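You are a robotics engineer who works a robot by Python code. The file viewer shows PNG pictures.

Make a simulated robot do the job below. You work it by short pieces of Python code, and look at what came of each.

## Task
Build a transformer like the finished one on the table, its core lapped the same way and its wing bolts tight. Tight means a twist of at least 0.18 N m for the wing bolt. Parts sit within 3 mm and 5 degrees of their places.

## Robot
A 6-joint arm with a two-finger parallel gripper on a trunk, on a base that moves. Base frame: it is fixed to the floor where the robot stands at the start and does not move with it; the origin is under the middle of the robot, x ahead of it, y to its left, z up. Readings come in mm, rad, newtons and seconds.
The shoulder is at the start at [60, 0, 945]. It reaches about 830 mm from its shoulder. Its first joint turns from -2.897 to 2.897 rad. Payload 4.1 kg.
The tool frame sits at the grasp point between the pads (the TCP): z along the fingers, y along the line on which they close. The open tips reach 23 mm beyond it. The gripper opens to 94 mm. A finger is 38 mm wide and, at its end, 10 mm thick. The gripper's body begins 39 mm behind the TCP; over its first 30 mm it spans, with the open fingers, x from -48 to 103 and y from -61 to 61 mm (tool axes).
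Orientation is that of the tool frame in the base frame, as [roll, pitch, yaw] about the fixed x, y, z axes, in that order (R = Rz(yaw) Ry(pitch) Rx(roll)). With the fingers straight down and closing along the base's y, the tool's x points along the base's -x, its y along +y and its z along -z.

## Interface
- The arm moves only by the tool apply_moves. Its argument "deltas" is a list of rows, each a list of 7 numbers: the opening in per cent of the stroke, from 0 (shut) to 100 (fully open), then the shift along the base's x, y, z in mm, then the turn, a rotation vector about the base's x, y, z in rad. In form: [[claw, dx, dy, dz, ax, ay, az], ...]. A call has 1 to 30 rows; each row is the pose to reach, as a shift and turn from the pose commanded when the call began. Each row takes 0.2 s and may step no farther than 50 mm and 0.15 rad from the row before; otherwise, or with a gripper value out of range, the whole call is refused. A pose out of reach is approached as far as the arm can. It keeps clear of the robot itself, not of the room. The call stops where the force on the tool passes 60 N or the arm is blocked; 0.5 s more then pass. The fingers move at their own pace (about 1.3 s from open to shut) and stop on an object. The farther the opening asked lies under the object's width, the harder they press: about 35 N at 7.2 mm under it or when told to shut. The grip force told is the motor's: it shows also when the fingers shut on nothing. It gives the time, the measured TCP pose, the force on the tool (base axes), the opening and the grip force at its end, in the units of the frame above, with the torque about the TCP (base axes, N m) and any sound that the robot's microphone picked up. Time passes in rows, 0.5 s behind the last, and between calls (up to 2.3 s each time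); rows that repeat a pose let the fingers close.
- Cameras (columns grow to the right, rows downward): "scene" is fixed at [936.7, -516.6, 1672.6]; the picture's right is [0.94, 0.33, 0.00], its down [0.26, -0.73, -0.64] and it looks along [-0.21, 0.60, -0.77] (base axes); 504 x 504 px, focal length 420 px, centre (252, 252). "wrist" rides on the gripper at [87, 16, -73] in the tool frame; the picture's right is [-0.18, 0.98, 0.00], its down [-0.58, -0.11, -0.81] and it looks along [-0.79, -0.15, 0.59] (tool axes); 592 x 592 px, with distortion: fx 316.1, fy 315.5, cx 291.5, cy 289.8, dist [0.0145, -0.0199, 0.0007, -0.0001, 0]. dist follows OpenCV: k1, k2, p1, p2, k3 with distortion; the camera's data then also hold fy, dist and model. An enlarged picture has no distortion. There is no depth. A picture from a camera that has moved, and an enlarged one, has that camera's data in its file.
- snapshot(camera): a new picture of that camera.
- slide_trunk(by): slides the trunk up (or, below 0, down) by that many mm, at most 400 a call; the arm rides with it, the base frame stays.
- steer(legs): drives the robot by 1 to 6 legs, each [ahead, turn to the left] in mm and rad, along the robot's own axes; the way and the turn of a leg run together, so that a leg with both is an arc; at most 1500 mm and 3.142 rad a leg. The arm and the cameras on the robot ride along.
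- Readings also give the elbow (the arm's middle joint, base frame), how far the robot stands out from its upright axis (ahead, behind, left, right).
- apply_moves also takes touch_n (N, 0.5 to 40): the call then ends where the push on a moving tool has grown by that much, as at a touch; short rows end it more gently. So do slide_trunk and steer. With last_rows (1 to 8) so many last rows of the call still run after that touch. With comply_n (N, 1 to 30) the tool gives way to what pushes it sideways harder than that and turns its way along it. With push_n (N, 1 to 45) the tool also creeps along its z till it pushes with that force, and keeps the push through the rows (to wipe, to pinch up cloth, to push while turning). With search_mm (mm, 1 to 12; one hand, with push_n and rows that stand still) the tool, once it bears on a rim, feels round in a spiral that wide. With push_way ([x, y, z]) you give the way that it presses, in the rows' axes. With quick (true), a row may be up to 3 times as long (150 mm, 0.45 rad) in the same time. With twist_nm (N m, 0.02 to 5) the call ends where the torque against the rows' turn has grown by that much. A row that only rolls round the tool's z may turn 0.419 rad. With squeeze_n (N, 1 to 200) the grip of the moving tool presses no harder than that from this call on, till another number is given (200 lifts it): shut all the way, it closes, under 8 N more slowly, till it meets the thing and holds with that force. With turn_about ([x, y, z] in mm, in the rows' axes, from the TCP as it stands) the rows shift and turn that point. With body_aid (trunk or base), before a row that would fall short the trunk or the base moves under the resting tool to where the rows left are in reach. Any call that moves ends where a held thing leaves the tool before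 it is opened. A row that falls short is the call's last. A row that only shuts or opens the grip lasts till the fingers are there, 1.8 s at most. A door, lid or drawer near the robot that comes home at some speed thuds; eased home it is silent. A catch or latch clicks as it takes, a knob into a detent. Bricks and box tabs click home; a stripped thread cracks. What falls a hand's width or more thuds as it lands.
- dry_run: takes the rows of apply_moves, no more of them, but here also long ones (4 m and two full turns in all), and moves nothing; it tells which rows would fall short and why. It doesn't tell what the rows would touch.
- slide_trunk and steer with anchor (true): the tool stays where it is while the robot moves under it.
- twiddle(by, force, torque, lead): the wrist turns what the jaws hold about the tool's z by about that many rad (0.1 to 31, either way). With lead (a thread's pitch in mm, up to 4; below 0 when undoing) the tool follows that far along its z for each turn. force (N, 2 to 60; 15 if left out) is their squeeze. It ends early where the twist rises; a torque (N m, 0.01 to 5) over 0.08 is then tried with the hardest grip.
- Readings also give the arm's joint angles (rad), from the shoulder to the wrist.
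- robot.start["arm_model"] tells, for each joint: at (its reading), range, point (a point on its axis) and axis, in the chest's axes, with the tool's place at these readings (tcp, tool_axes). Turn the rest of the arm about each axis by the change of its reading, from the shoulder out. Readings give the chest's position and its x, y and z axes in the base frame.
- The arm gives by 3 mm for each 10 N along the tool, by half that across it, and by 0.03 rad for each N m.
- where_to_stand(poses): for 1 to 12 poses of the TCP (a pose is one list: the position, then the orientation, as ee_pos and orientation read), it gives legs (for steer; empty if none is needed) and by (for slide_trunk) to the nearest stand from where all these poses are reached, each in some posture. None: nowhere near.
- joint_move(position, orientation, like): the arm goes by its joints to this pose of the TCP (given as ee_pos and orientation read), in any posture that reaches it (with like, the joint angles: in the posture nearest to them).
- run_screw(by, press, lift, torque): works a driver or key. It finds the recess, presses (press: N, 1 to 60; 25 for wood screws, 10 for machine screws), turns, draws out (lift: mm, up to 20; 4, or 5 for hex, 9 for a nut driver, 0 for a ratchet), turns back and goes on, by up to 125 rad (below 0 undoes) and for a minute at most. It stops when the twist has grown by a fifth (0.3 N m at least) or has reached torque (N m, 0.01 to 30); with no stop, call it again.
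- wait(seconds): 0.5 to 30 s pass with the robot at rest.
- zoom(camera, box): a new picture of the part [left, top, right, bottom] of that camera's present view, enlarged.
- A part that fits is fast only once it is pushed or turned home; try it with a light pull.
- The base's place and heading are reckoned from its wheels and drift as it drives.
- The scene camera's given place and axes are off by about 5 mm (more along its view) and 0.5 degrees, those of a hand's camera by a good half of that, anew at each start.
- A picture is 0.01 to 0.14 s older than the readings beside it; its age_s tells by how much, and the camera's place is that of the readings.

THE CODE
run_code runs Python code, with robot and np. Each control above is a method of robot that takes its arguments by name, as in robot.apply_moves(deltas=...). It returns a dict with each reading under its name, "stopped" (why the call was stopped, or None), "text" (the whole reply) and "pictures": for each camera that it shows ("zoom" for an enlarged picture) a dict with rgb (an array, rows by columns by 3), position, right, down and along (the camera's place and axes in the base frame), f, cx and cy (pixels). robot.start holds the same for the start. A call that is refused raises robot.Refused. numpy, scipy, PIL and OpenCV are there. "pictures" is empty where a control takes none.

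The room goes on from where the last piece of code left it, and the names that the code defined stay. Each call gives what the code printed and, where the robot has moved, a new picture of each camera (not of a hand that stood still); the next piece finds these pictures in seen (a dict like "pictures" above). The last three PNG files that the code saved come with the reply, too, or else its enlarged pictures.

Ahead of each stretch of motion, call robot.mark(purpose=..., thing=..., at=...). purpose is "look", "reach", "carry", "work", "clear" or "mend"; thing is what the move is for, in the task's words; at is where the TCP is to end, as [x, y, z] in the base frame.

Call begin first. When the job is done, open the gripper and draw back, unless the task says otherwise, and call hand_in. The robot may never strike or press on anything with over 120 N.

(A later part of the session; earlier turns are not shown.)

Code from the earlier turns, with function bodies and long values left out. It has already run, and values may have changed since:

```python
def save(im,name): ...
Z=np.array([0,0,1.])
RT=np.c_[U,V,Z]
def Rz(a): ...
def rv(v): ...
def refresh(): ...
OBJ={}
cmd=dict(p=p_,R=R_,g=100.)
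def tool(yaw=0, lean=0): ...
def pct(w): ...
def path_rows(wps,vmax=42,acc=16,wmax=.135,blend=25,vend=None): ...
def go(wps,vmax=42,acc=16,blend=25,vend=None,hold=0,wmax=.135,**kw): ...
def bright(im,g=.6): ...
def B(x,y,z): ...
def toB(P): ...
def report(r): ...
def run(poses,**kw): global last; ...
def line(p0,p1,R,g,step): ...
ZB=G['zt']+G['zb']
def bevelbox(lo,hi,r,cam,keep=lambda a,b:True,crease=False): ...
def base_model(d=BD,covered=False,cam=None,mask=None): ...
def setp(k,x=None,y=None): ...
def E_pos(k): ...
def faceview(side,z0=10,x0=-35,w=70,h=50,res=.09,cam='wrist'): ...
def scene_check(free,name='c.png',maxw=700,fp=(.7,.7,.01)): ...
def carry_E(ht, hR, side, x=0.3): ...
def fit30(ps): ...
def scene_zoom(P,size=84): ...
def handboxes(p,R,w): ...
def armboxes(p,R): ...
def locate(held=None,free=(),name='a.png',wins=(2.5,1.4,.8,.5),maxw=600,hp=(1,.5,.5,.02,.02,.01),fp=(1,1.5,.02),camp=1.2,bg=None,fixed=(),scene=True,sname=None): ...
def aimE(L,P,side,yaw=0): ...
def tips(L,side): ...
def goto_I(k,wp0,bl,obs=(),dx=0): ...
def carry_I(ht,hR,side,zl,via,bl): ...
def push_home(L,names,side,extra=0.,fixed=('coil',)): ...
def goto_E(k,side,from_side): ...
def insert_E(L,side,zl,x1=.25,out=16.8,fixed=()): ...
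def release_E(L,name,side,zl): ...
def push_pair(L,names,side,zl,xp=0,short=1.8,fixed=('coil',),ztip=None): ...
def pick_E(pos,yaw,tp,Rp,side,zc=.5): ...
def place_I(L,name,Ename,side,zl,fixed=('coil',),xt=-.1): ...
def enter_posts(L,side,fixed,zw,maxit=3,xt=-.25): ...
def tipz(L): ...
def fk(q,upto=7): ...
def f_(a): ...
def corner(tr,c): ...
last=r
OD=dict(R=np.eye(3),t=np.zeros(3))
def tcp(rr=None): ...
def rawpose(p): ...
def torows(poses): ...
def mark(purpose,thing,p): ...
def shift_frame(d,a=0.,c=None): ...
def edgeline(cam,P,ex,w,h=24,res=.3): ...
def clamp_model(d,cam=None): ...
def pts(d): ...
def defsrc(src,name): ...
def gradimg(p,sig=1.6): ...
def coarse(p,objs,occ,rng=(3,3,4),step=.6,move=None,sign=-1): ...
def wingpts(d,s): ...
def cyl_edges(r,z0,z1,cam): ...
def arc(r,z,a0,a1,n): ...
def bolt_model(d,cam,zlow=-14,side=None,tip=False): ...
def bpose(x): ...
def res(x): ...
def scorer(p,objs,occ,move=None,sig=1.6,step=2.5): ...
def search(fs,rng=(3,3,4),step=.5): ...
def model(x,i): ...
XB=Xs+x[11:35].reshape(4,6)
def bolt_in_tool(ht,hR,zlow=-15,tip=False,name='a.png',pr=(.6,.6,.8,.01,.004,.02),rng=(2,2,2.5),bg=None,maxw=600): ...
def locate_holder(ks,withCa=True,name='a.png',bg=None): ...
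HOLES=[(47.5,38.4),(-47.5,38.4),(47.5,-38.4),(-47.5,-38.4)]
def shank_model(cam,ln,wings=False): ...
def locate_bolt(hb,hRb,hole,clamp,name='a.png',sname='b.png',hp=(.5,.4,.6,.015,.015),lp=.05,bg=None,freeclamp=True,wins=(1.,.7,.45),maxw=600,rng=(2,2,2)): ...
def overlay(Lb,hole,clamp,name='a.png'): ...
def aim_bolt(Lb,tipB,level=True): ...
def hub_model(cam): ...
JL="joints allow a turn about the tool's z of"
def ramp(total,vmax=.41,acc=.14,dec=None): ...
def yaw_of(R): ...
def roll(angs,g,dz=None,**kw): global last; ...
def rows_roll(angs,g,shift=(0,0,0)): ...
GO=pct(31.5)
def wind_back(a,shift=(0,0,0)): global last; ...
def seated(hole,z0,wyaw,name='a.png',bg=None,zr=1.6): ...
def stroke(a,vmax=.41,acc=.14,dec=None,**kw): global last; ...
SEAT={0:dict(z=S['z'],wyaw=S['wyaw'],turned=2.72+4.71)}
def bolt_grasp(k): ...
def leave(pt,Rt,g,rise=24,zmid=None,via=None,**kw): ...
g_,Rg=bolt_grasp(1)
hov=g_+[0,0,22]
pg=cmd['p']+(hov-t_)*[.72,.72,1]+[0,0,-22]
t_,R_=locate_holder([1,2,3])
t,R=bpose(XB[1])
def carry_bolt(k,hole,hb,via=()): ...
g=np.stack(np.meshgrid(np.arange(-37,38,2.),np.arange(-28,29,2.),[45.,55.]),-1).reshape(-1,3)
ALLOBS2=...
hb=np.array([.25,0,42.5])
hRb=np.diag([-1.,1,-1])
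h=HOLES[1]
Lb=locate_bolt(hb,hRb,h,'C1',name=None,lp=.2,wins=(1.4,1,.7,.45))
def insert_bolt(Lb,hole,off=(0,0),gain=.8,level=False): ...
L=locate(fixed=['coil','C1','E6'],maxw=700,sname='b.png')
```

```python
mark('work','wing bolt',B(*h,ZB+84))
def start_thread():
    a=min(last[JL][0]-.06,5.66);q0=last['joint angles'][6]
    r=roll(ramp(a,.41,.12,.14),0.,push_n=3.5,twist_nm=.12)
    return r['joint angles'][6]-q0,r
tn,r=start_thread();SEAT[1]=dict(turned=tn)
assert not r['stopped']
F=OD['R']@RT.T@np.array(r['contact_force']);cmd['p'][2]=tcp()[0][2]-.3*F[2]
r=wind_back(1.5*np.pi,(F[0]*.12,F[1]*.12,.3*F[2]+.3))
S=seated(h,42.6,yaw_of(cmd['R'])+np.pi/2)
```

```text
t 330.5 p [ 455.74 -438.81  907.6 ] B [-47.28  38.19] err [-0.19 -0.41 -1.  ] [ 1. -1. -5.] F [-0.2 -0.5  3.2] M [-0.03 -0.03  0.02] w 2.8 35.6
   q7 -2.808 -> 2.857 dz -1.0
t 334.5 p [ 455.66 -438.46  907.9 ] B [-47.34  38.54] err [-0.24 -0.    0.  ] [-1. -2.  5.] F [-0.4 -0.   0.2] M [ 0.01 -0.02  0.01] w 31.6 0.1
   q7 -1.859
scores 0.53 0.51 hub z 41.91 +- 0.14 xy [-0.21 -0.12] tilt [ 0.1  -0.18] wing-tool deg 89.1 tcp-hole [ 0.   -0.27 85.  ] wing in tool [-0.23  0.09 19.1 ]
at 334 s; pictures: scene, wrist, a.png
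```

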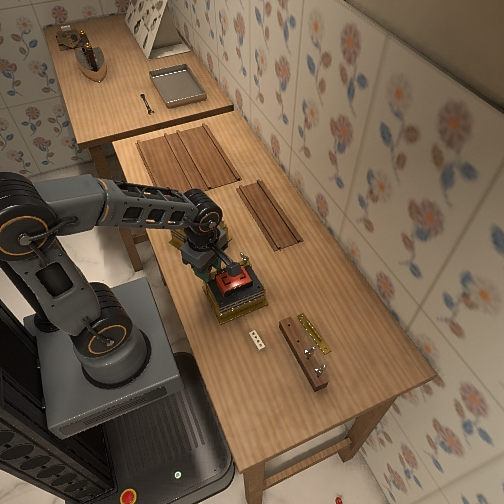

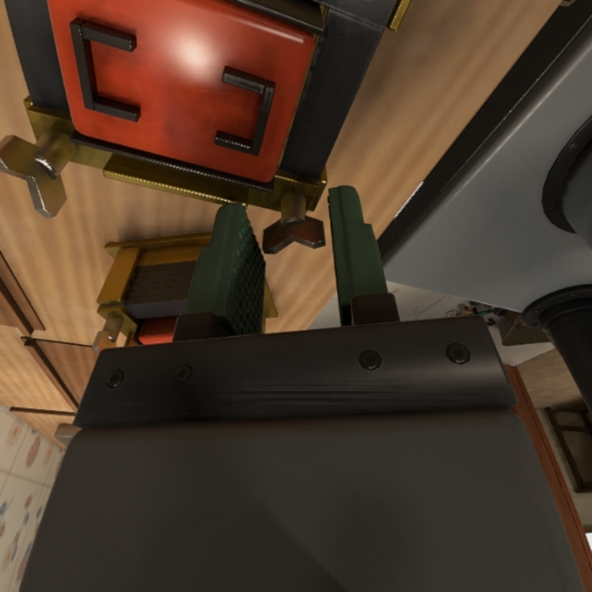

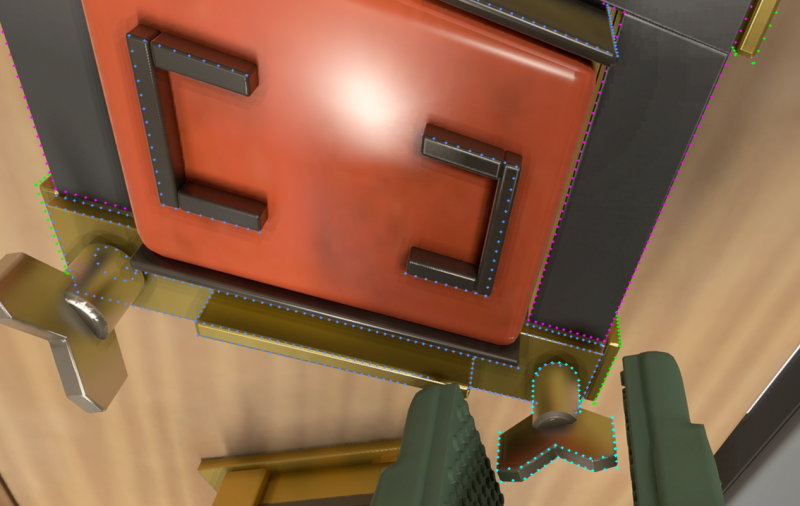

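```python
def cycle(k,a=1.5*np.pi,back=1.5*np.pi,tw=.12,sq=25):
    """grip, turn, open, wind back, in one call"""
    global last
    q0=last['joint angles'][6]
    rows=rows_roll([0.],0.)+rows_roll(ramp(a),0.)+rows_roll([a],GO)+rows_roll(a+ramp(-back),GO);assert len(rows)<=30
    r=robot.apply_moves(deltas=rows,twist_nm=tw,squeeze_n=sq);last=r;q1=r['joint angles'][6]
    if r['stopped']: cmd['R']=rv(cmd['R'][:,2]*(q1-q0))@cmd['R'];cmd['g']=0. if r['width']<28 else GO
    else: cmd['R']=rv(cmd['R'][:,2]*(a-back))@cmd['R'];cmd['g']=GO;SEAT[k]['turned']+=a
    report(r);print('   q7',q0,'->',q1,'turned',round(SEAT[k]['turned'],2));refresh();return r
for i in range(2):
    r=cycle(1)
    if r['stopped']: break
else: S=seated(h,40.8,yaw_of(cmd['R'])+np.pi/2)
```

```text
t 341.5 p [ 455.67 -439.02  907.7 ] B [-47.35  37.98] err [-0.23 -0.57 -0.2 ] [-1. -2.  0.] F [ 0.  -0.1 -0.4] M [-0.04  0.01  0.  ] w 31.0 0.0
   q7 -1.859 -> -1.855 turned 10.38
t 349.5 p [ 455.28 -437.41  907.9 ] B [-47.67  39.61] err [-0.62  1.05  0.  ] [1. 2. 5.] F [ 0.1  0.1 -0.4] M [ 0.02  0.02 -0.03] w 31.0 0.1
   q7 -1.855 -> -1.862 turned 15.09
scores 0.53 0.46 hub z 40.55 +- 0.14 xy [-0.24 -0.13] tilt [ 0.07 -0.17] wing-tool deg 90.0 tcp-hole [ 0.3  -0.35 86.07] wing in tool [-0.38  0.33 21.52]
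at 349 s; pictures: scene, wrist, a.png
```

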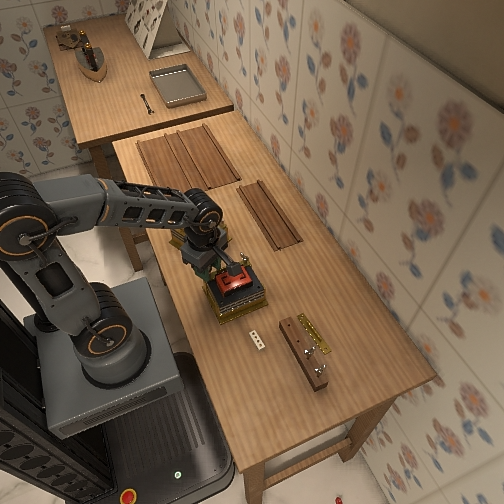

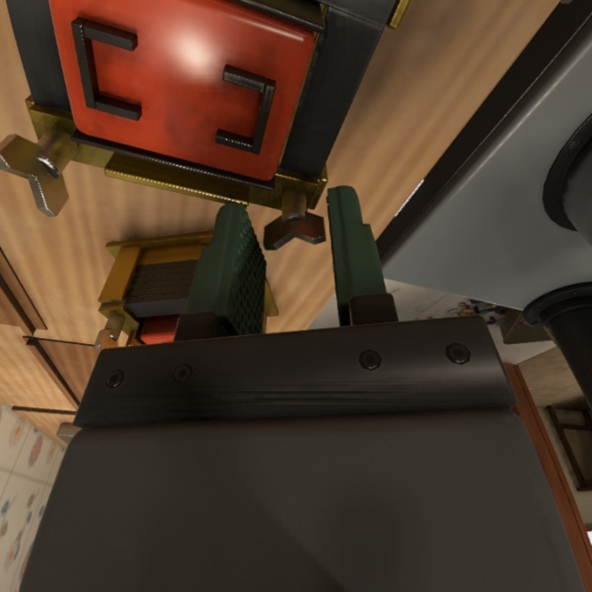

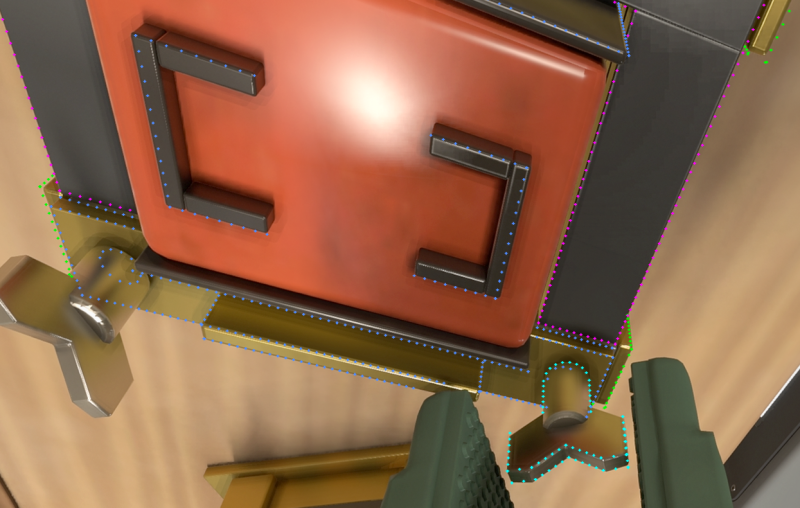

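```python
q0=last['joint angles'][6]
r=stroke(1.5*np.pi,vmax=.22,acc=.11,twist_nm=.09,squeeze_n=15);SEAT[1]['turned']+=r['joint angles'][6]-q0;print(SEAT[1],r['stopped'])
```

```text
t 355.6 p [ 453.39 -438.38  908.1 ] B [-49.6   38.74] err [-2.51  0.08  0.2 ] [-2.  0.  0.] F [ 0.4 -0.2 -3.4] M [ 0.02  0.01 -0.05] w 25.2 12.5
   q7 -1.862 -> 2.857 dz 0.2
{'turned': 19.80877796076938} None
at 356 s; pictures: scene, wrist
```

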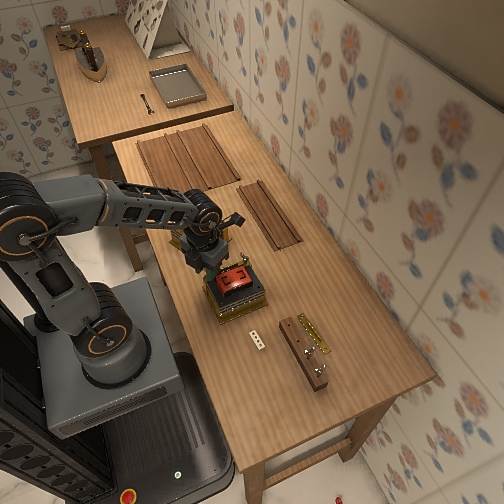

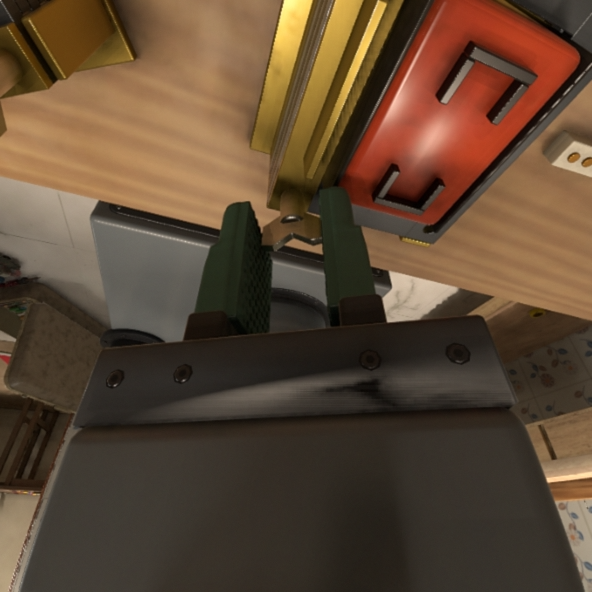

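```python
S=seated(h,40.,yaw_of(cmd['R'])+np.pi/2)
r=wind_back(1.5*np.pi,(-.2,.2,-.7))
q0=last['joint angles'][6]
r=stroke(4.2,vmax=.16,acc=.1,twist_nm=.09,squeeze_n=20);SEAT[1]['turned']+=r['joint angles'][6]-q0;print(SEAT[1],r['stopped']);print(r['text'])
```

```text
scores 0.66 0.64 hub z 40.81 +- 0.16 xy [0.03 0.08] tilt [ 0.09 -0.15] wing-tool deg 91.2 tcp-hole [ 1.19  0.46 86.57] wing in tool [-1.14 -0.26 21.76]
t 359.5 p [ 454.88 -438.41  908.4 ] B [-48.12  38.63] err [-0.82 -0.15  1.2 ] [ 2.  4. -4.] F [ 0.1  0.1 -0.4] M [-0.01  0.01  0.01] w 31.4 0.1
   q7 -1.857
t 367.2 p [ 455.16 -438.4   908.2 ] B [-47.83  38.63] err [-0.54 -0.14  1.  ] [ 0.  5. -3.] F [-1.2 -3.2  0.3] M [0.02 0.04 0.04] w 3.1 18.7
   q7 -1.857 -> 2.346 dz -0.2
{'turned': 24.01177796076938} None
time_s: 367.2
ee_pos: [626.3, -5.0, 908.2]
orientation: [-3.137, 0.002, 1.817]
contact_force: [1.3, -3.2, 0.3]
torque: [-0.01, 0.04, 0.04]
width: 3.1
grasp_force: 18.7
joint angles: [-0.246, -0.197, 0.0, 2.414, 0.002, 0.93, 2.346]
elbow: [477.0, -252.3, 1259.7]
joints allow a turn about the tool's z of: [0.524, -5.236]
trunk travel left (down, up): [-375.0, 215.0]
robot x, y, heading: [443.8, -269.8, 0.773]
stands out: [402.0, 261.0, 295.0, 268.0]
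chest position: [445.7, -273.0, 945.0]
chest axes: [[0.7145, 0.6997, 0.0], [-0.6997, 0.7145, 0.0003], [0.0002, -0.0002, 1.0]]
at 367 s; pictures: scene, wrist, a.png
```

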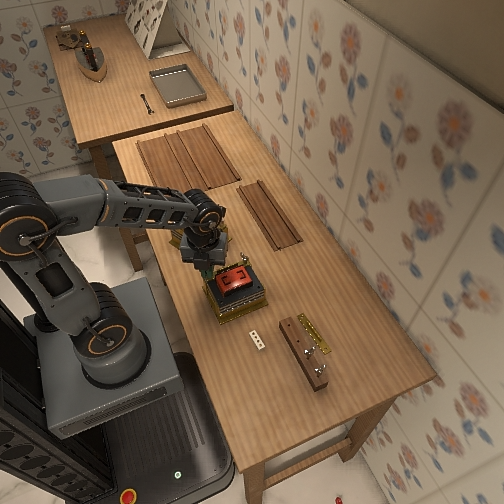

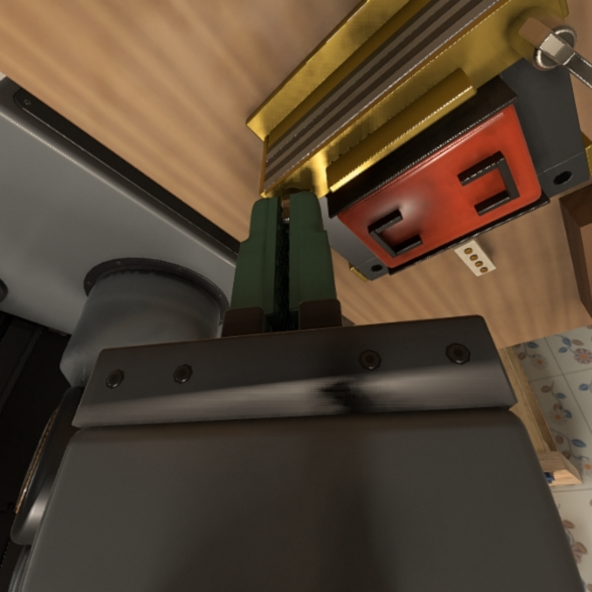

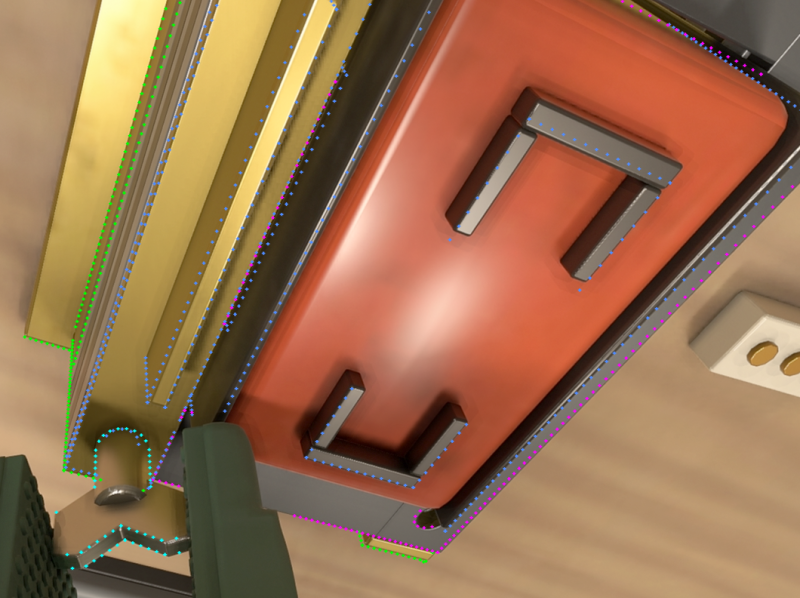

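```python
r=wind_back(1.5*np.pi,(-.1,-.3,0))
S=seated(h,40.1,yaw_of(cmd['R'])+np.pi/2)
z=robot.zoom(camera='wrist',box=[245,160,345,260])['pictures']['zoom'];save(bright(z['rgb'],.55),'b.png')
```

```text
t 371.7 p [ 454.1 -438.5  908. ] B [-48.89  38.58] err [-1.5   0.06  0.8 ] [ 0.  3. -3.] F [-1.1 -0.1  0.1] M [0.03 0.   0.01] w 30.9 0.1
   q7 -2.365
scores 0.66 0.6 hub z 39.8 +- 0.15 xy [-0.06 -0.07] tilt [ 0.12 -0.02] wing-tool deg 90.6 tcp-hole [-0.38 -0.02 85.69] wing in tool [ 0.37 -0.25 21.89]
at 372 s; pictures: scene, wrist, a.png, b.png
```

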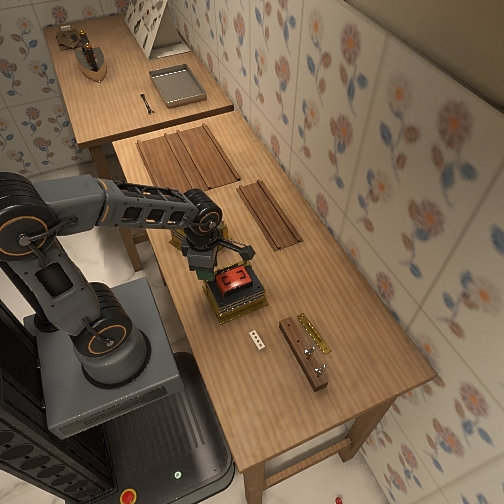

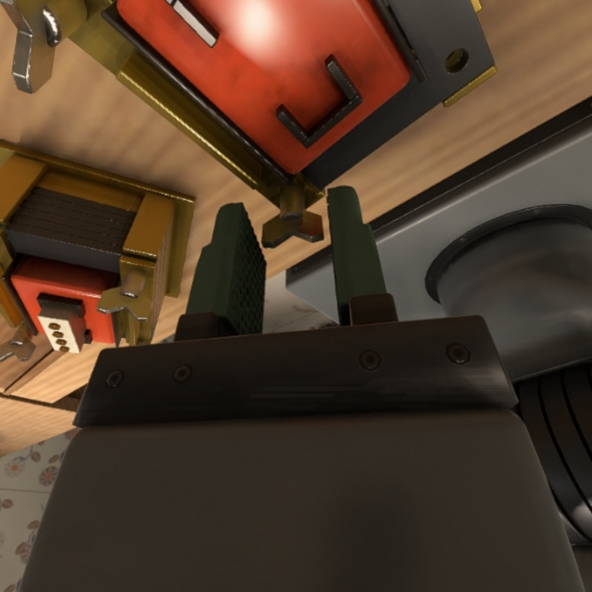

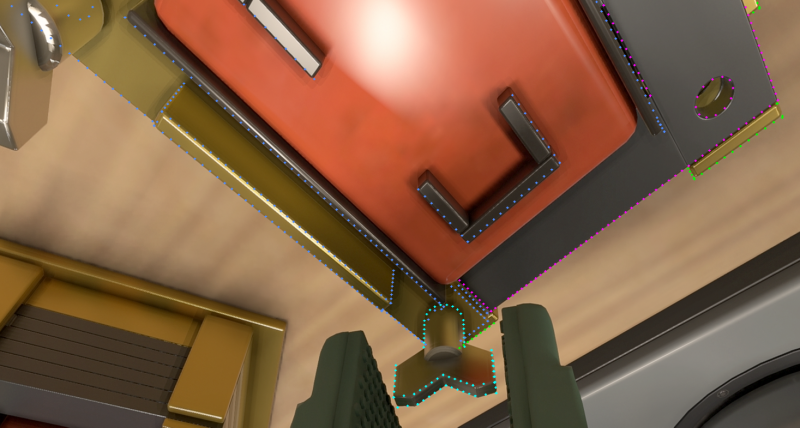

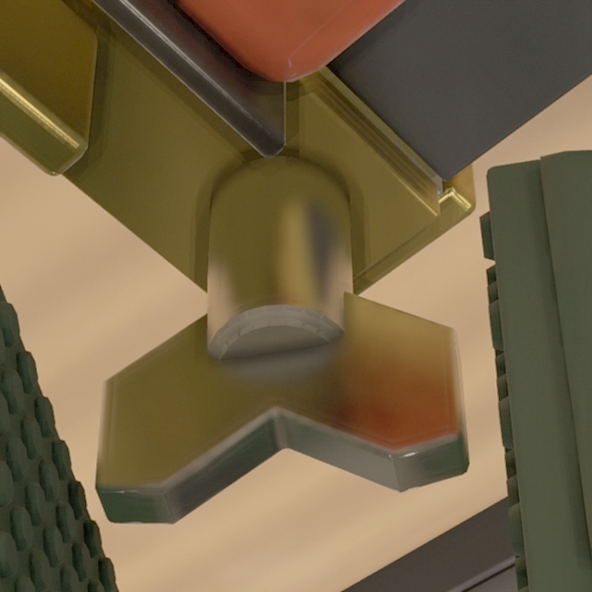

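```python
q0=last['joint angles'][6]
r=stroke(4.0,vmax=.15,acc=.1,twist_nm=.1,squeeze_n=24);SEAT[1]['turned']+=r['joint angles'][6]-q0;print(SEAT[1],r['stopped']);print(r['text'])
```

```text
t 375.9 p [ 454.45 -438.14  907.9 ] B [-48.53  38.92] err [-1.15  0.42  0.7 ] [ 3.  0. -7.] F [-0.4  0.7  0.6] M [ 0.02 -0.02 -0.05] w 25.4 18.2
    ['stopped in row 8: the torque grew by the amount asked; the commanded pose is now the measured one']
   q7 -2.365 -> -1.59 dz -0.1
{'turned': 24.786777960769378} stopped in row 8: the torque grew by the amount asked; the commanded pose is now the measured one
time_s: 375.9
ee_pos: [625.6, -5.3, 907.9]
orientation: [-3.141, 0.003, -0.533]
contact_force: [-0.8, 0.2, 0.6]
torque: [0.03, 0.0, -0.05]
width: 25.4
grasp_force: 18.2
joint angles: [-0.246, -0.199, 0.0, 2.416, 0.005, 0.925, -1.59]
elbow: [475.6, -249.4, 1256.9]
joints allow a turn about the tool's z of: [4.538, -1.396]
trunk travel left (down, up): [-375.0, 215.0]
robot x, y, heading: [443.8, -269.8, 0.773]
stands out: [370.0, 261.0, 295.0, 268.0]
chest position: [445.4, -272.8, 945.0]
chest axes: [[0.7145, 0.6996, 0.0], [-0.6996, 0.7145, -0.0001], [-0.0001, 0.0001, 1.0]]
stopped in row 8: the torque grew by the amount asked; the commanded pose is now the measured one
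at 376 s; pictures: scene, wrist
```

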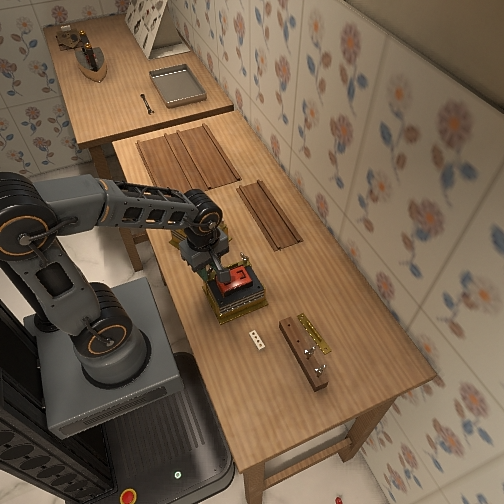

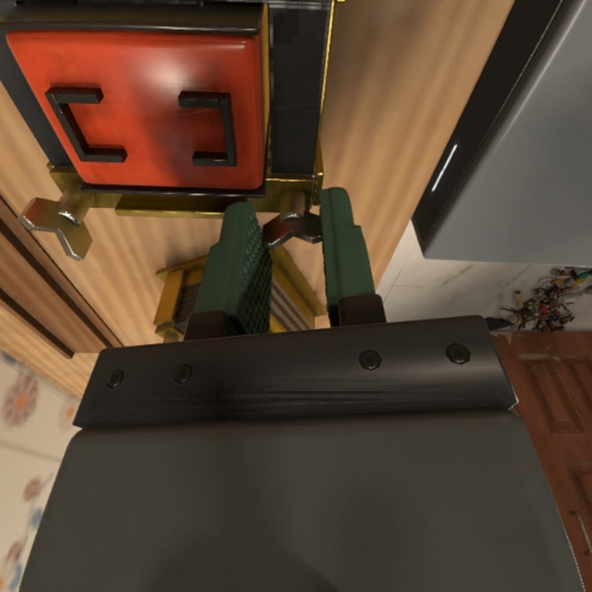

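```python
p_,R_=tcp();cmd.update(p=p_,R=R_)
S=seated(h,39.8,yaw_of(cmd['R'])+np.pi/2,name=None);w0=S['wyaw']
r=roll(np.arange(1,25)*.025,0.,twist_nm=.25,squeeze_n=200);print(r['text'])
S=seated(h,39.8,yaw_of(cmd['R'])+np.pi/2);print('wing turned',w0-S['wyaw'])
```

```text
scores 0.66 0.57 hub z 39.49 +- 0.15 xy [-0.06 -0.03] tilt [-0.1  -0.03] wing-tool deg 90.4 tcp-hole [-0.08  0.17 84.89] wing in tool [ 0.32 -0.07 21.4 ]
t 381.4 p [ 454.85 -437.28  907.7 ] B [-48.09  39.76] err [ 0.4   0.86 -0.2 ] [ 3. -4.  3.] F [ 1.5  3.3 -0.2] M [0.02 0.02 0.18] w 24.8 34.1
   q7 -1.59 -> -0.998 dz -0.2
time_s: 381.4
ee_pos: [625.3, -4.4, 907.7]
orientation: [-3.14, 0.007, -1.13]
contact_force: [-1.2, 3.4, -0.2]
torque: [0.0, 0.03, 0.18]
width: 24.8
grasp_force: 34.1
joint angles: [-0.244, -0.201, 0.0, 2.417, 0.007, 0.92, -0.998]
elbow: [472.7, -255.8, 1257.8]
joints allow a turn about the tool's z of: [4.014, -1.92]
trunk travel left (down, up): [-375.0, 215.0]
robot x, y, heading: [443.8, -269.8, 0.773]
stands out: [371.0, 261.0, 296.0, 268.0]
chest position: [445.4, -272.6, 945.0]
chest axes: [[0.7143, 0.6998, -0.0001], [-0.6998, 0.7143, -0.0003], [-0.0002, 0.0003, 1.0]]
scores 0.62 0.65 hub z 39.67 +- 0.15 xy [-0.07  0.  ] tilt [-0.13 -0.01] wing-tool deg 91.1 tcp-hole [-0.17  0.29 84.93] wing in tool [ 0.33 -0.17 21.26]
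wing turned 0.5719847392092654
at 381 s; pictures: scene, wrist, a.png
```

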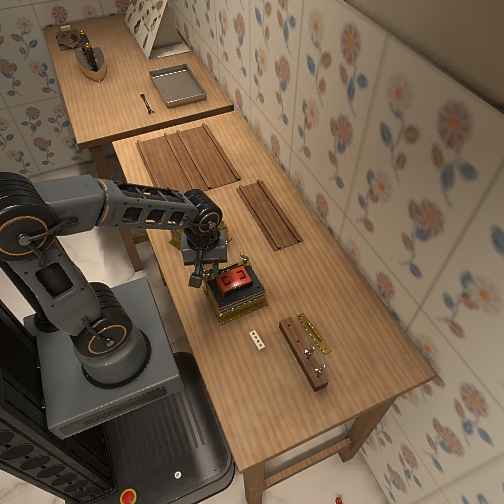

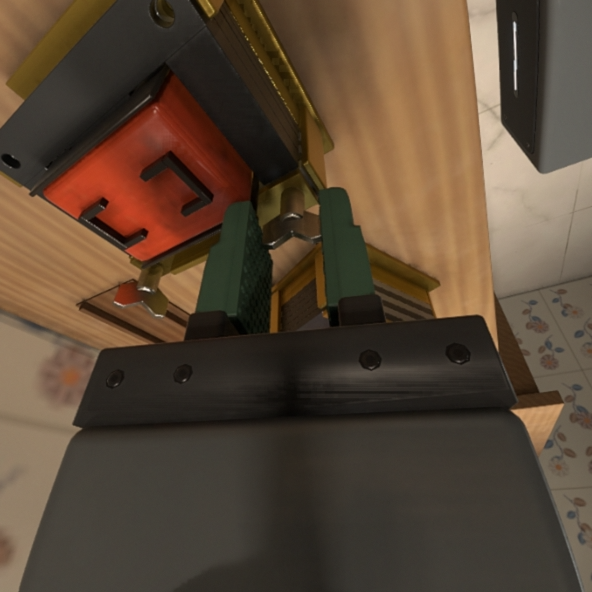

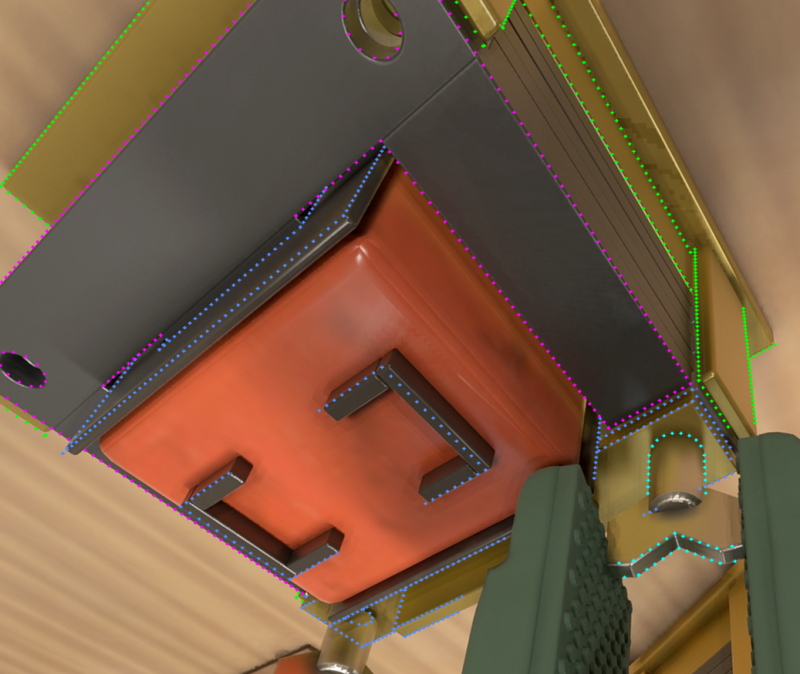

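```python
SEAT[1]['turned']+=.592
r=roll(np.arange(1,9)*.045,0.,twist_nm=.14);SEAT[1]['turned']+=r['joint angles'][6]+.998;print(SEAT[1])
```

```text
t 383.5 p [ 454.93 -437.63  907.7 ] B [-48.03  39.41] err [ 0.48  0.51 -0.2 ] [ 3. -6. 14.] F [ 2.2 -1.6 -0.5] M [0.01 0.04 0.23] w 24.8 34.3
   q7 -0.998 -> -0.646 dz 0.0
{'turned': 25.730777960769377}
at 383 s; pictures: scene, wrist
```

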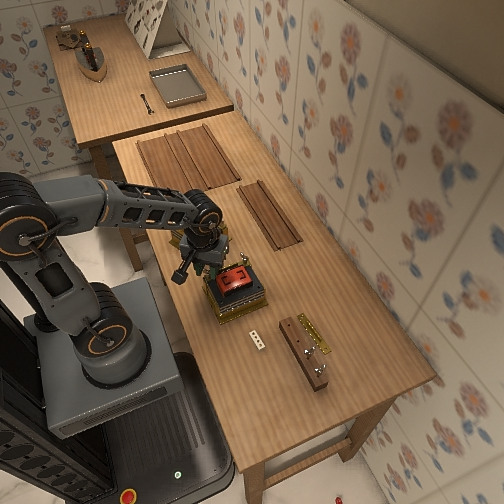

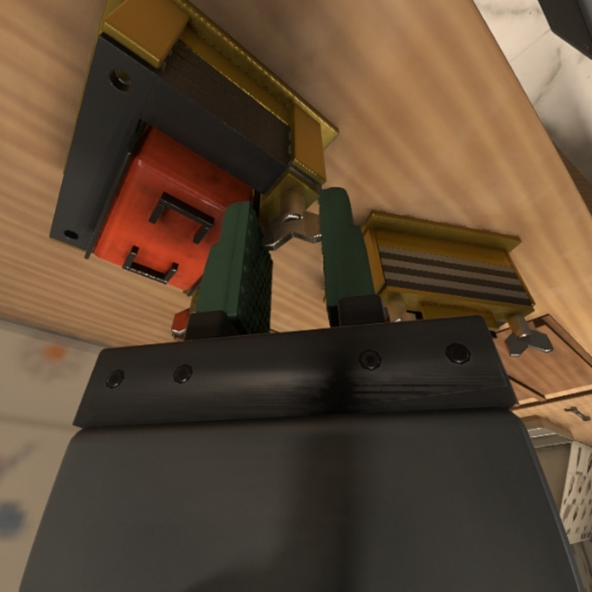

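```python
q0=last['joint angles'][6]
r=roll(np.arange(1,7)*.05,0.,twist_nm=.14);SEAT[1]['turned']+=r['joint angles'][6]-q0;print(SEAT[1])
S=seated(h,39.7,yaw_of(cmd['R'])+np.pi/2);print('wing turned since seat',w0-S['wyaw'])
```

```text
t 385.6 p [ 455.  -437.7  907.6] B [-47.96  39.34] err [ 0.55  0.44 -0.3 ] [1. 0. 3.] F [ 0.6 -0.7  0.4] M [ 0.   -0.01  0.12] w 24.5 33.4
   q7 -0.646 -> -0.335 dz -0.1
{'turned': 26.041777960769377}
scores 0.7 0.5 hub z 41.66 +- 0.15 xy [-0.01 -0.06] tilt [-0.01  0.14] wing-tool deg 92.9 tcp-hole [-0.16 -0.23 85.19] wing in tool [-0.21 -0.06 19.53]
wing turned since seat 1.2132799408335004
at 386 s; pictures: scene, wrist, a.png
```

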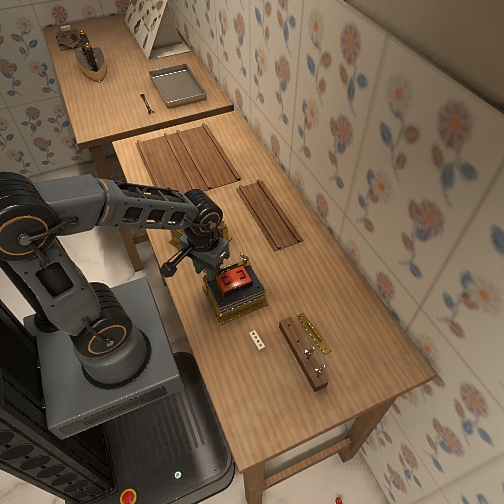

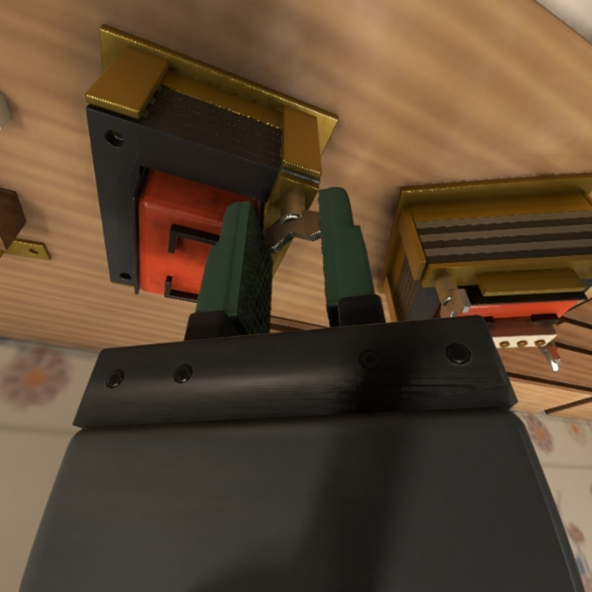

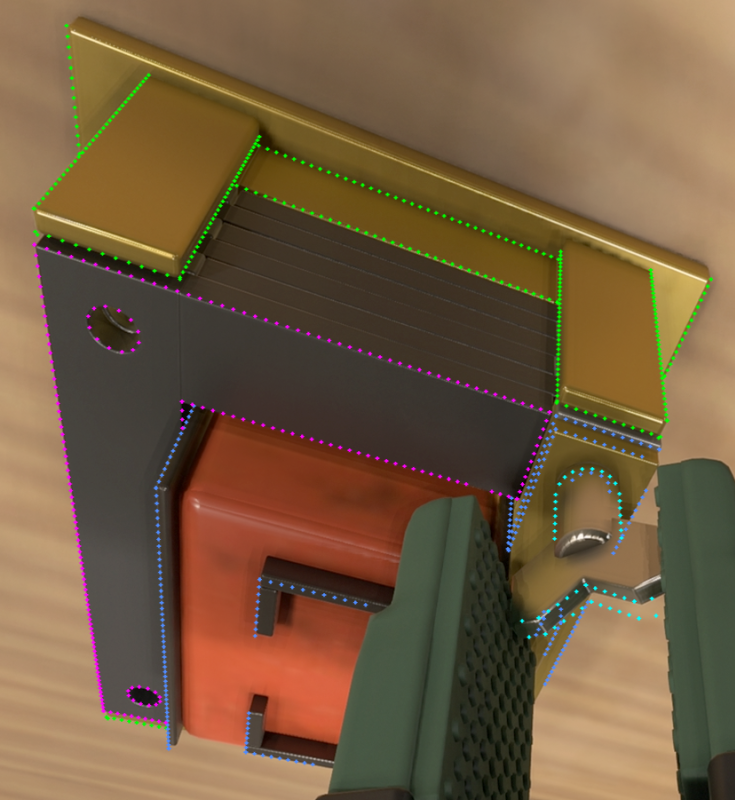

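```python
print(r['text'])
for d in(.15,.3,.45):
    S=seated(h,39.7,yaw_of(cmd['R'])+np.pi/2+d,zr=.4,bg=S['bg'],name='a.png' if d==.3 else None);print('wing turned since seat',w0-S['wyaw'])
z=robot.zoom(camera='wrist',box=[245,165,345,265])['pictures']['zoom'];save(bright(z['rgb'],.55),'b.png')
```

```text
time_s: 385.6
ee_pos: [625.7, -4.6, 907.6]
orientation: [3.138, 0.002, -1.79]
contact_force: [0.9, -0.1, 0.4]
torque: [0.01, -0.01, 0.12]
width: 24.5
grasp_force: 33.4
joint angles: [-0.244, -0.197, 0.0, 2.416, 0.005, 0.923, -0.335]
elbow: [479.6, -252.3, 1255.7]
joints allow a turn about the tool's z of: [3.316, -2.618]
trunk travel left (down, up): [-375.0, 215.0]
robot x, y, heading: [443.8, -269.8, 0.773]
stands out: [367.0, 261.0, 295.0, 268.0]
chest position: [445.5, -272.8, 945.0]
chest axes: [[0.7143, 0.6998, 0.0], [-0.6998, 0.7143, 0.0], [0.0, 0.0, 1.0]]
scores 0.71 0.58 hub z 39.82 +- 0.16 xy [0.04 0.  ] tilt [ 0.03 -0.09] wing-tool deg 103.8 tcp-hole [-0.24 -0.25 85.19] wing in tool [-0.35 -0.06 21.38]
wing turned since seat 1.0217822272134276
scores 0.71 0.57 hub z 39.9 +- 0.16 xy [ 0.05 -0.02] tilt [ 0.04 -0.12] wing-tool deg 104.2 tcp-hole [-0.26 -0.24 85.21] wing in tool [-0.35 -0.11 21.31]
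wing turned since seat 1.013852561105519
scores 0.71 0.46 hub z 40.16 +- 0.15 xy [ 0.03 -0.05] tilt [0.05 0.04] wing-tool deg 119.7 tcp-hole [-0.23 -0.25 85.18] wing in tool [-0.3  -0.1  21.02]
wing turned since seat 0.7447313462235958
at 386 s; pictures: a.png, b.png
```

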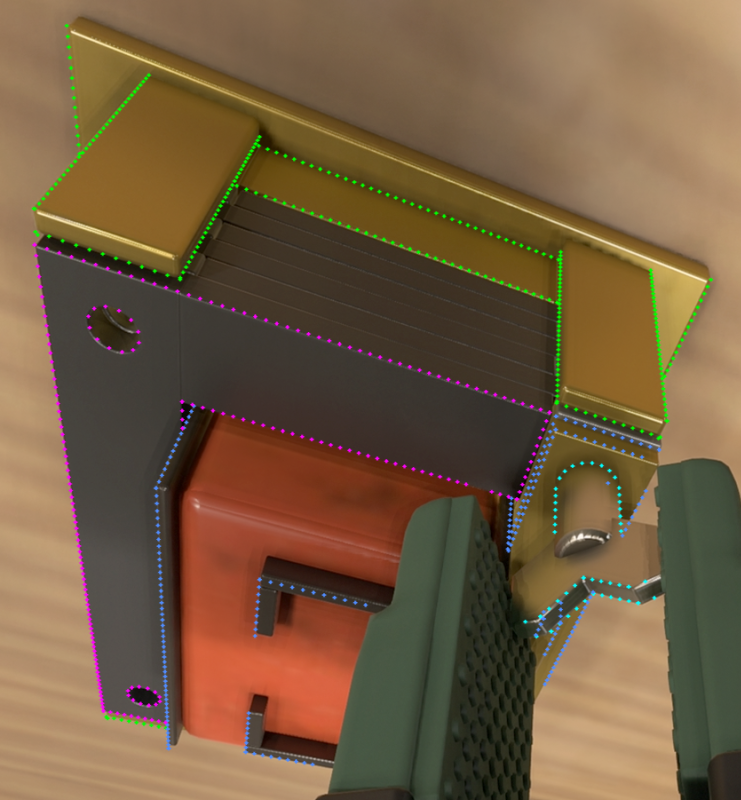

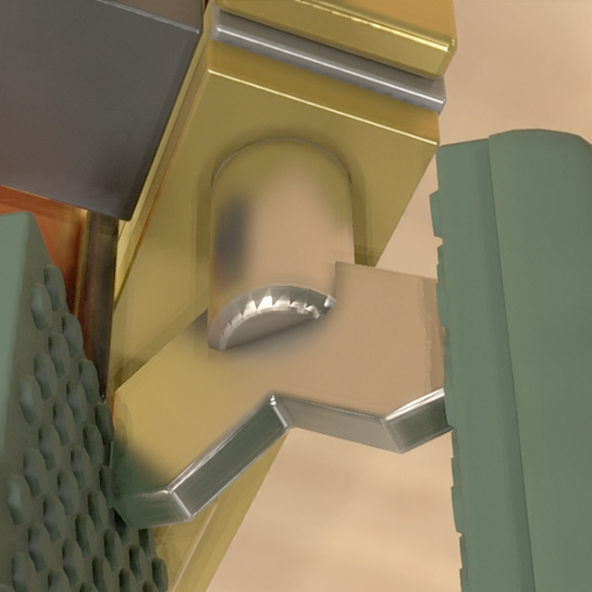

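```python
S=seated(h,39.7,yaw_of(cmd['R'])+np.pi/2+.25,zr=.4,bg=S['bg'],name=None);w1=S['wyaw']
d=(yaw_of(S['R'])+.004-S['wyaw'])%np.pi;print(d)
r=wind_back(-d)
q0=last['joint angles'][6]
r=robot.apply_moves(deltas=rows_roll([0.],0.)+rows_roll(np.arange(1,9)*.04,0.),twist_nm=.33,squeeze_n=200);last=r;a=r['joint angles'][6]-q0
cmd['R']=rv(cmd['R'][:,2]*(a if r['stopped'] else .32))@cmd['R'];cmd['g']=0.;report(r);print(a);refresh()
```

```text
scores 0.71 0.61 hub z 39.86 +- 0.16 xy [ 0.06 -0.01] tilt [ 0.04 -0.11] wing-tool deg 104.0 tcp-hole [-0.25 -0.24 85.2 ] wing in tool [-0.36 -0.1  21.34]
1.3307008090010886
t 387.8 p [ 454.85 -437.42  907.2 ] B [-48.09  39.62] err [ 0.4   0.72 -0.7 ] [-3. -2. -4.] F [-0.1  0.6  0.1] M [-0.04 -0.01  0.01] w 31.7 0.0
   q7 1.009
t 389.6 p [ 453.81 -437.94  906.5 ] B [-49.16  39.15] err [-0.64  0.19 -1.4 ] [-4.  1. -4.] F [ 0.4 -0.3  0.6] M [ 0.02  0.04 -0.12] w 2.7 35.2
    ['stopped in row 4: the torque grew by the amount asked; the commanded pose is now the measured one']
0.050000000000000044
at 390 s; pictures: scene, wrist
```

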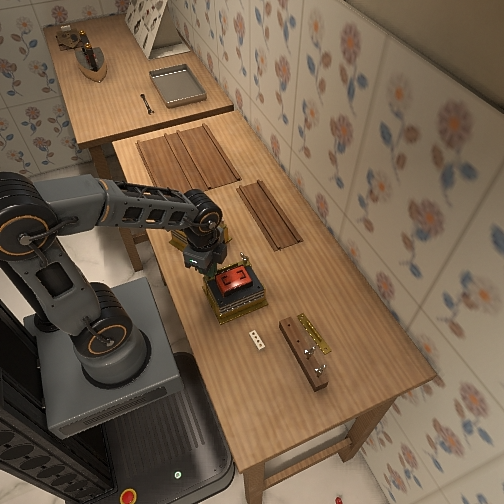

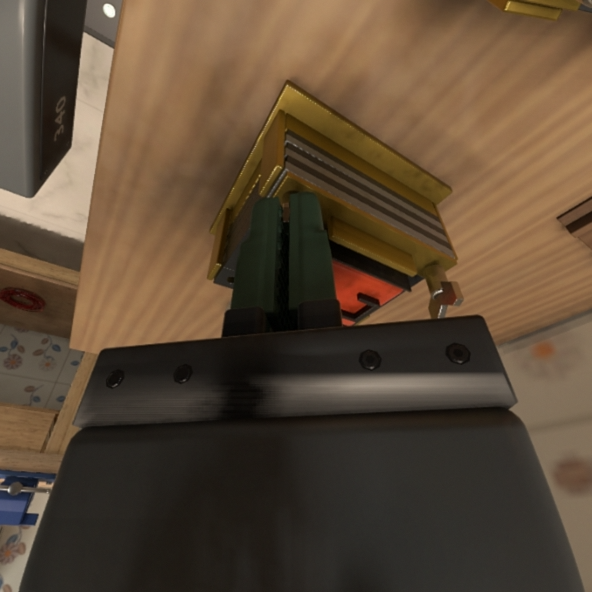

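```python
p_,R_=tcp();cmd.update(p=p_,R=R_)
r=roll(np.array([.025,.05,.075,.1]),0.)
```

```text
t 390.8 p [ 453.87 -437.87  906.5 ] B [-49.09  39.22] err [0.07 0.07 0.  ] [-1.  0. 18.] F [0.1 0.9 0.5] M [ 0.05 -0.01  0.35] w 2.7 35.1
   q7 1.059 -> 1.145 dz 0.0
at 391 s; pictures: scene, wrist
```

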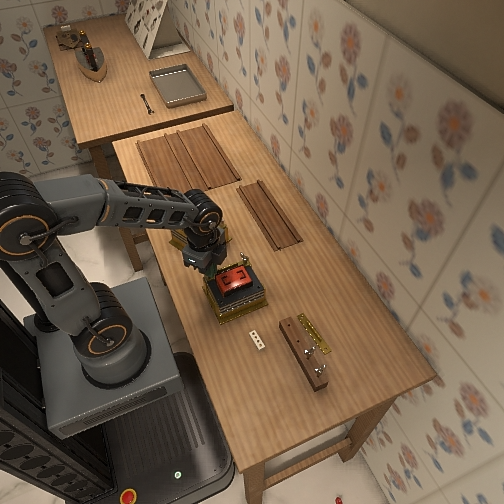

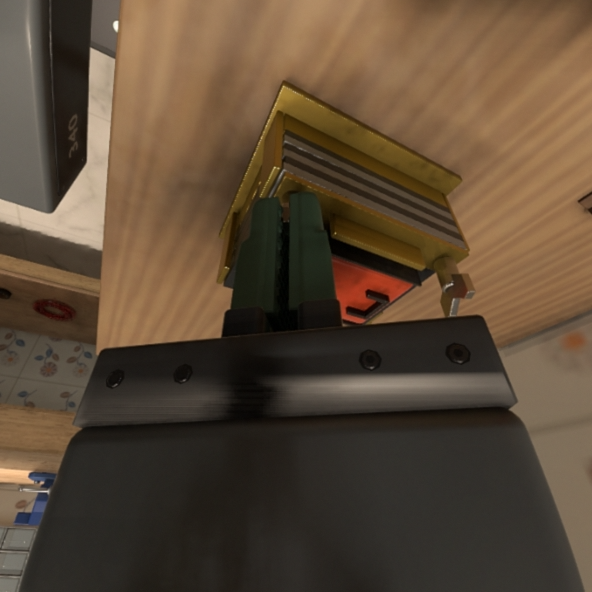

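```python
SEAT[1]['torque']=.35
def hop_to(k,hole,q7=-1.83,dxy=(0,0)):
    P=B(*hole,0);q1=-(np.arctan2(P[1]+507,P[0]-201)-.011);yw=-q7-q1+.0166
    yw+=(SEAT[k]['wyaw']-.004-yw+np.pi/2)%np.pi-np.pi/2
    p0=cmd['p'].copy();R0=cmd['R'];y0=-last['joint angles'][6]-last['joint angles'][0]+.0166;end=B(*hole,ZB+84.8)+[*dxy,0]
    mark('clear','wing bolt',p0+[0,0,20]);run([(p0,R0,pct(20))],squeeze_n=200)
    mark('reach','wing bolt',end)
    wps=[(p0+[0,0,24],R0,pct(20)),((p0+end)/2+[0,0,28],tool((y0+yw)/2),pct(20)),(end+[0,0,24],tool(yw),pct(20)),(end,tool(yw),pct(20))]
    go(wps,blend=[8,20,8],vend=6,wmax=.148);print(last['joint angles'])
h=HOLES[0];hop_to(0,h,dxy=(.4,.3))
S=seated(h,41.8,SEAT[0]['wyaw'])
```

```text
t 391.6 p [ 453.8 -437.8  906.4] B [-49.16  39.29] err [-0.    0.14 -0.1 ] [-1. -1.  7.] F [-0.5 -0.5  0.2] M [ 0.01 -0.02  0.01] w 19.7 0.0
    ['mean force: [0.27, 0.01, 0.13]']
t 397.2 p [ 551.73 -433.56  906.6 ] B [48.85 38.58] err [ 0.94 -0.05 -0.87] [ 1.  5. 10.] F [-0.4  0.8  0.5] M [ 0.   -0.03  0.  ] w 19.7 0.1
[-0.187, 0.096, 0.0, 2.1, 0.002, 0.948, -1.843]
scores 0.67 0.73 hub z 42.01 +- 0.15 xy [-0.01 -0.01] tilt [-0.11 -0.03] wing-tool deg 0.2 tcp-hole [ 1.77 -1.59 85.59] wing in tool [-2.14  0.92 19.59]
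at 397 s; pictures: scene, wrist, a.png
```

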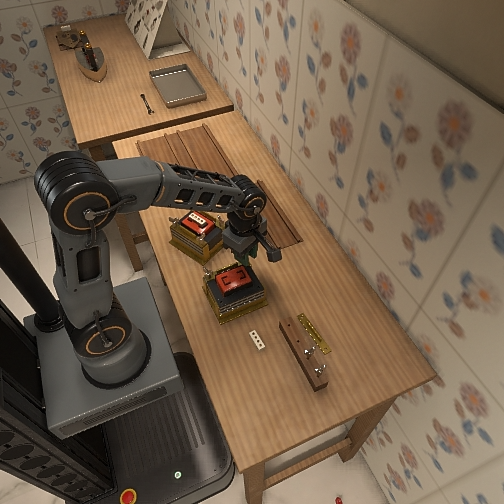

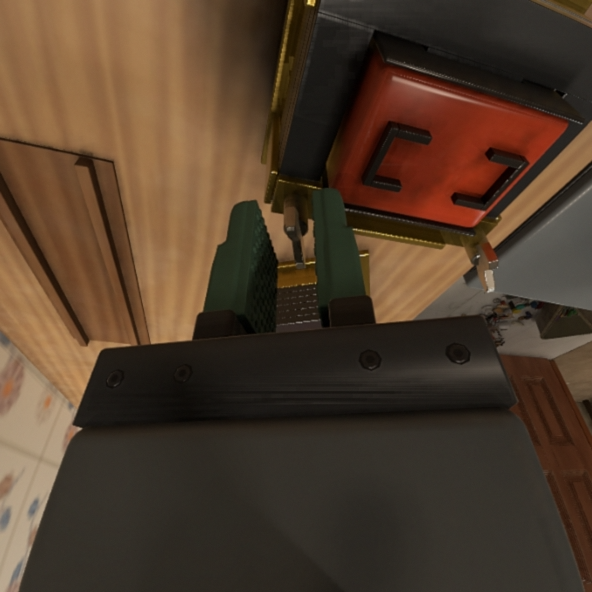

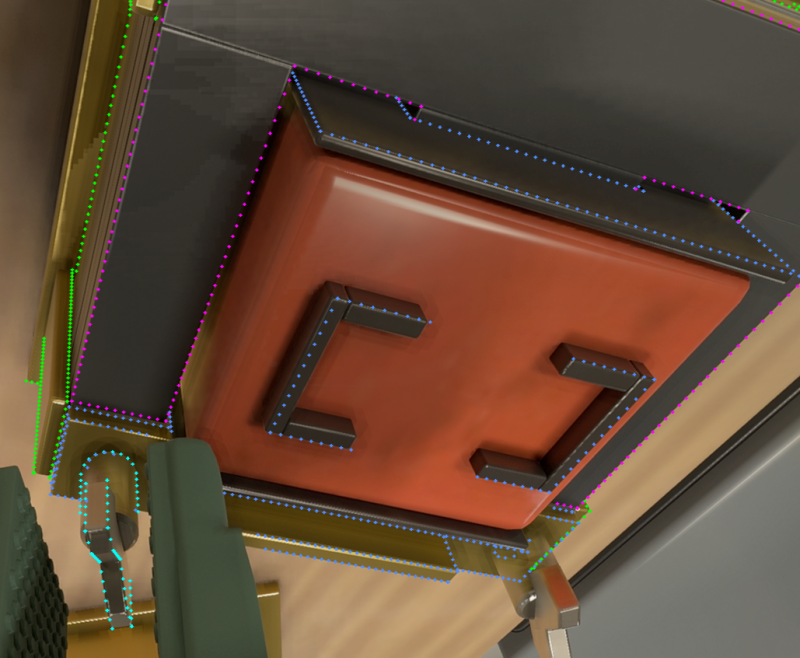

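```python
def centre(S,hole,gain=.75,z=85.):
    d=Rz(OBJ['B'][2])@(np.array([*hole,z])-S['tB'])*[gain,gain,1];run([(cmd['p']+d,cmd['R'],cmd['g'])]);return seated(hole,S['z'],S['wyaw'],name=None,zr=.6)
S=centre(S,h)
```

```text
t 397.6 p [ 551.14 -432.58  907.6 ] B [48.31 39.58] err [ 1.73 -0.2   0.72] [ 1.  5. 10.] F [0.9 0.1 0.9] M [ 0.01 -0.01  0.01] w 19.7 0.0
scores 0.68 0.73 hub z 42.02 +- 0.15 xy [ 0. -0.] tilt [-0.11 -0.  ] wing-tool deg 0.1 tcp-hole [ 1.69 -0.84 85.11] wing in tool [-1.43  1.13 19.09]
at 398 s; pictures: scene, wrist, 2018_zoom.png, 2019_zoom.png, 2020_zoom.png
```

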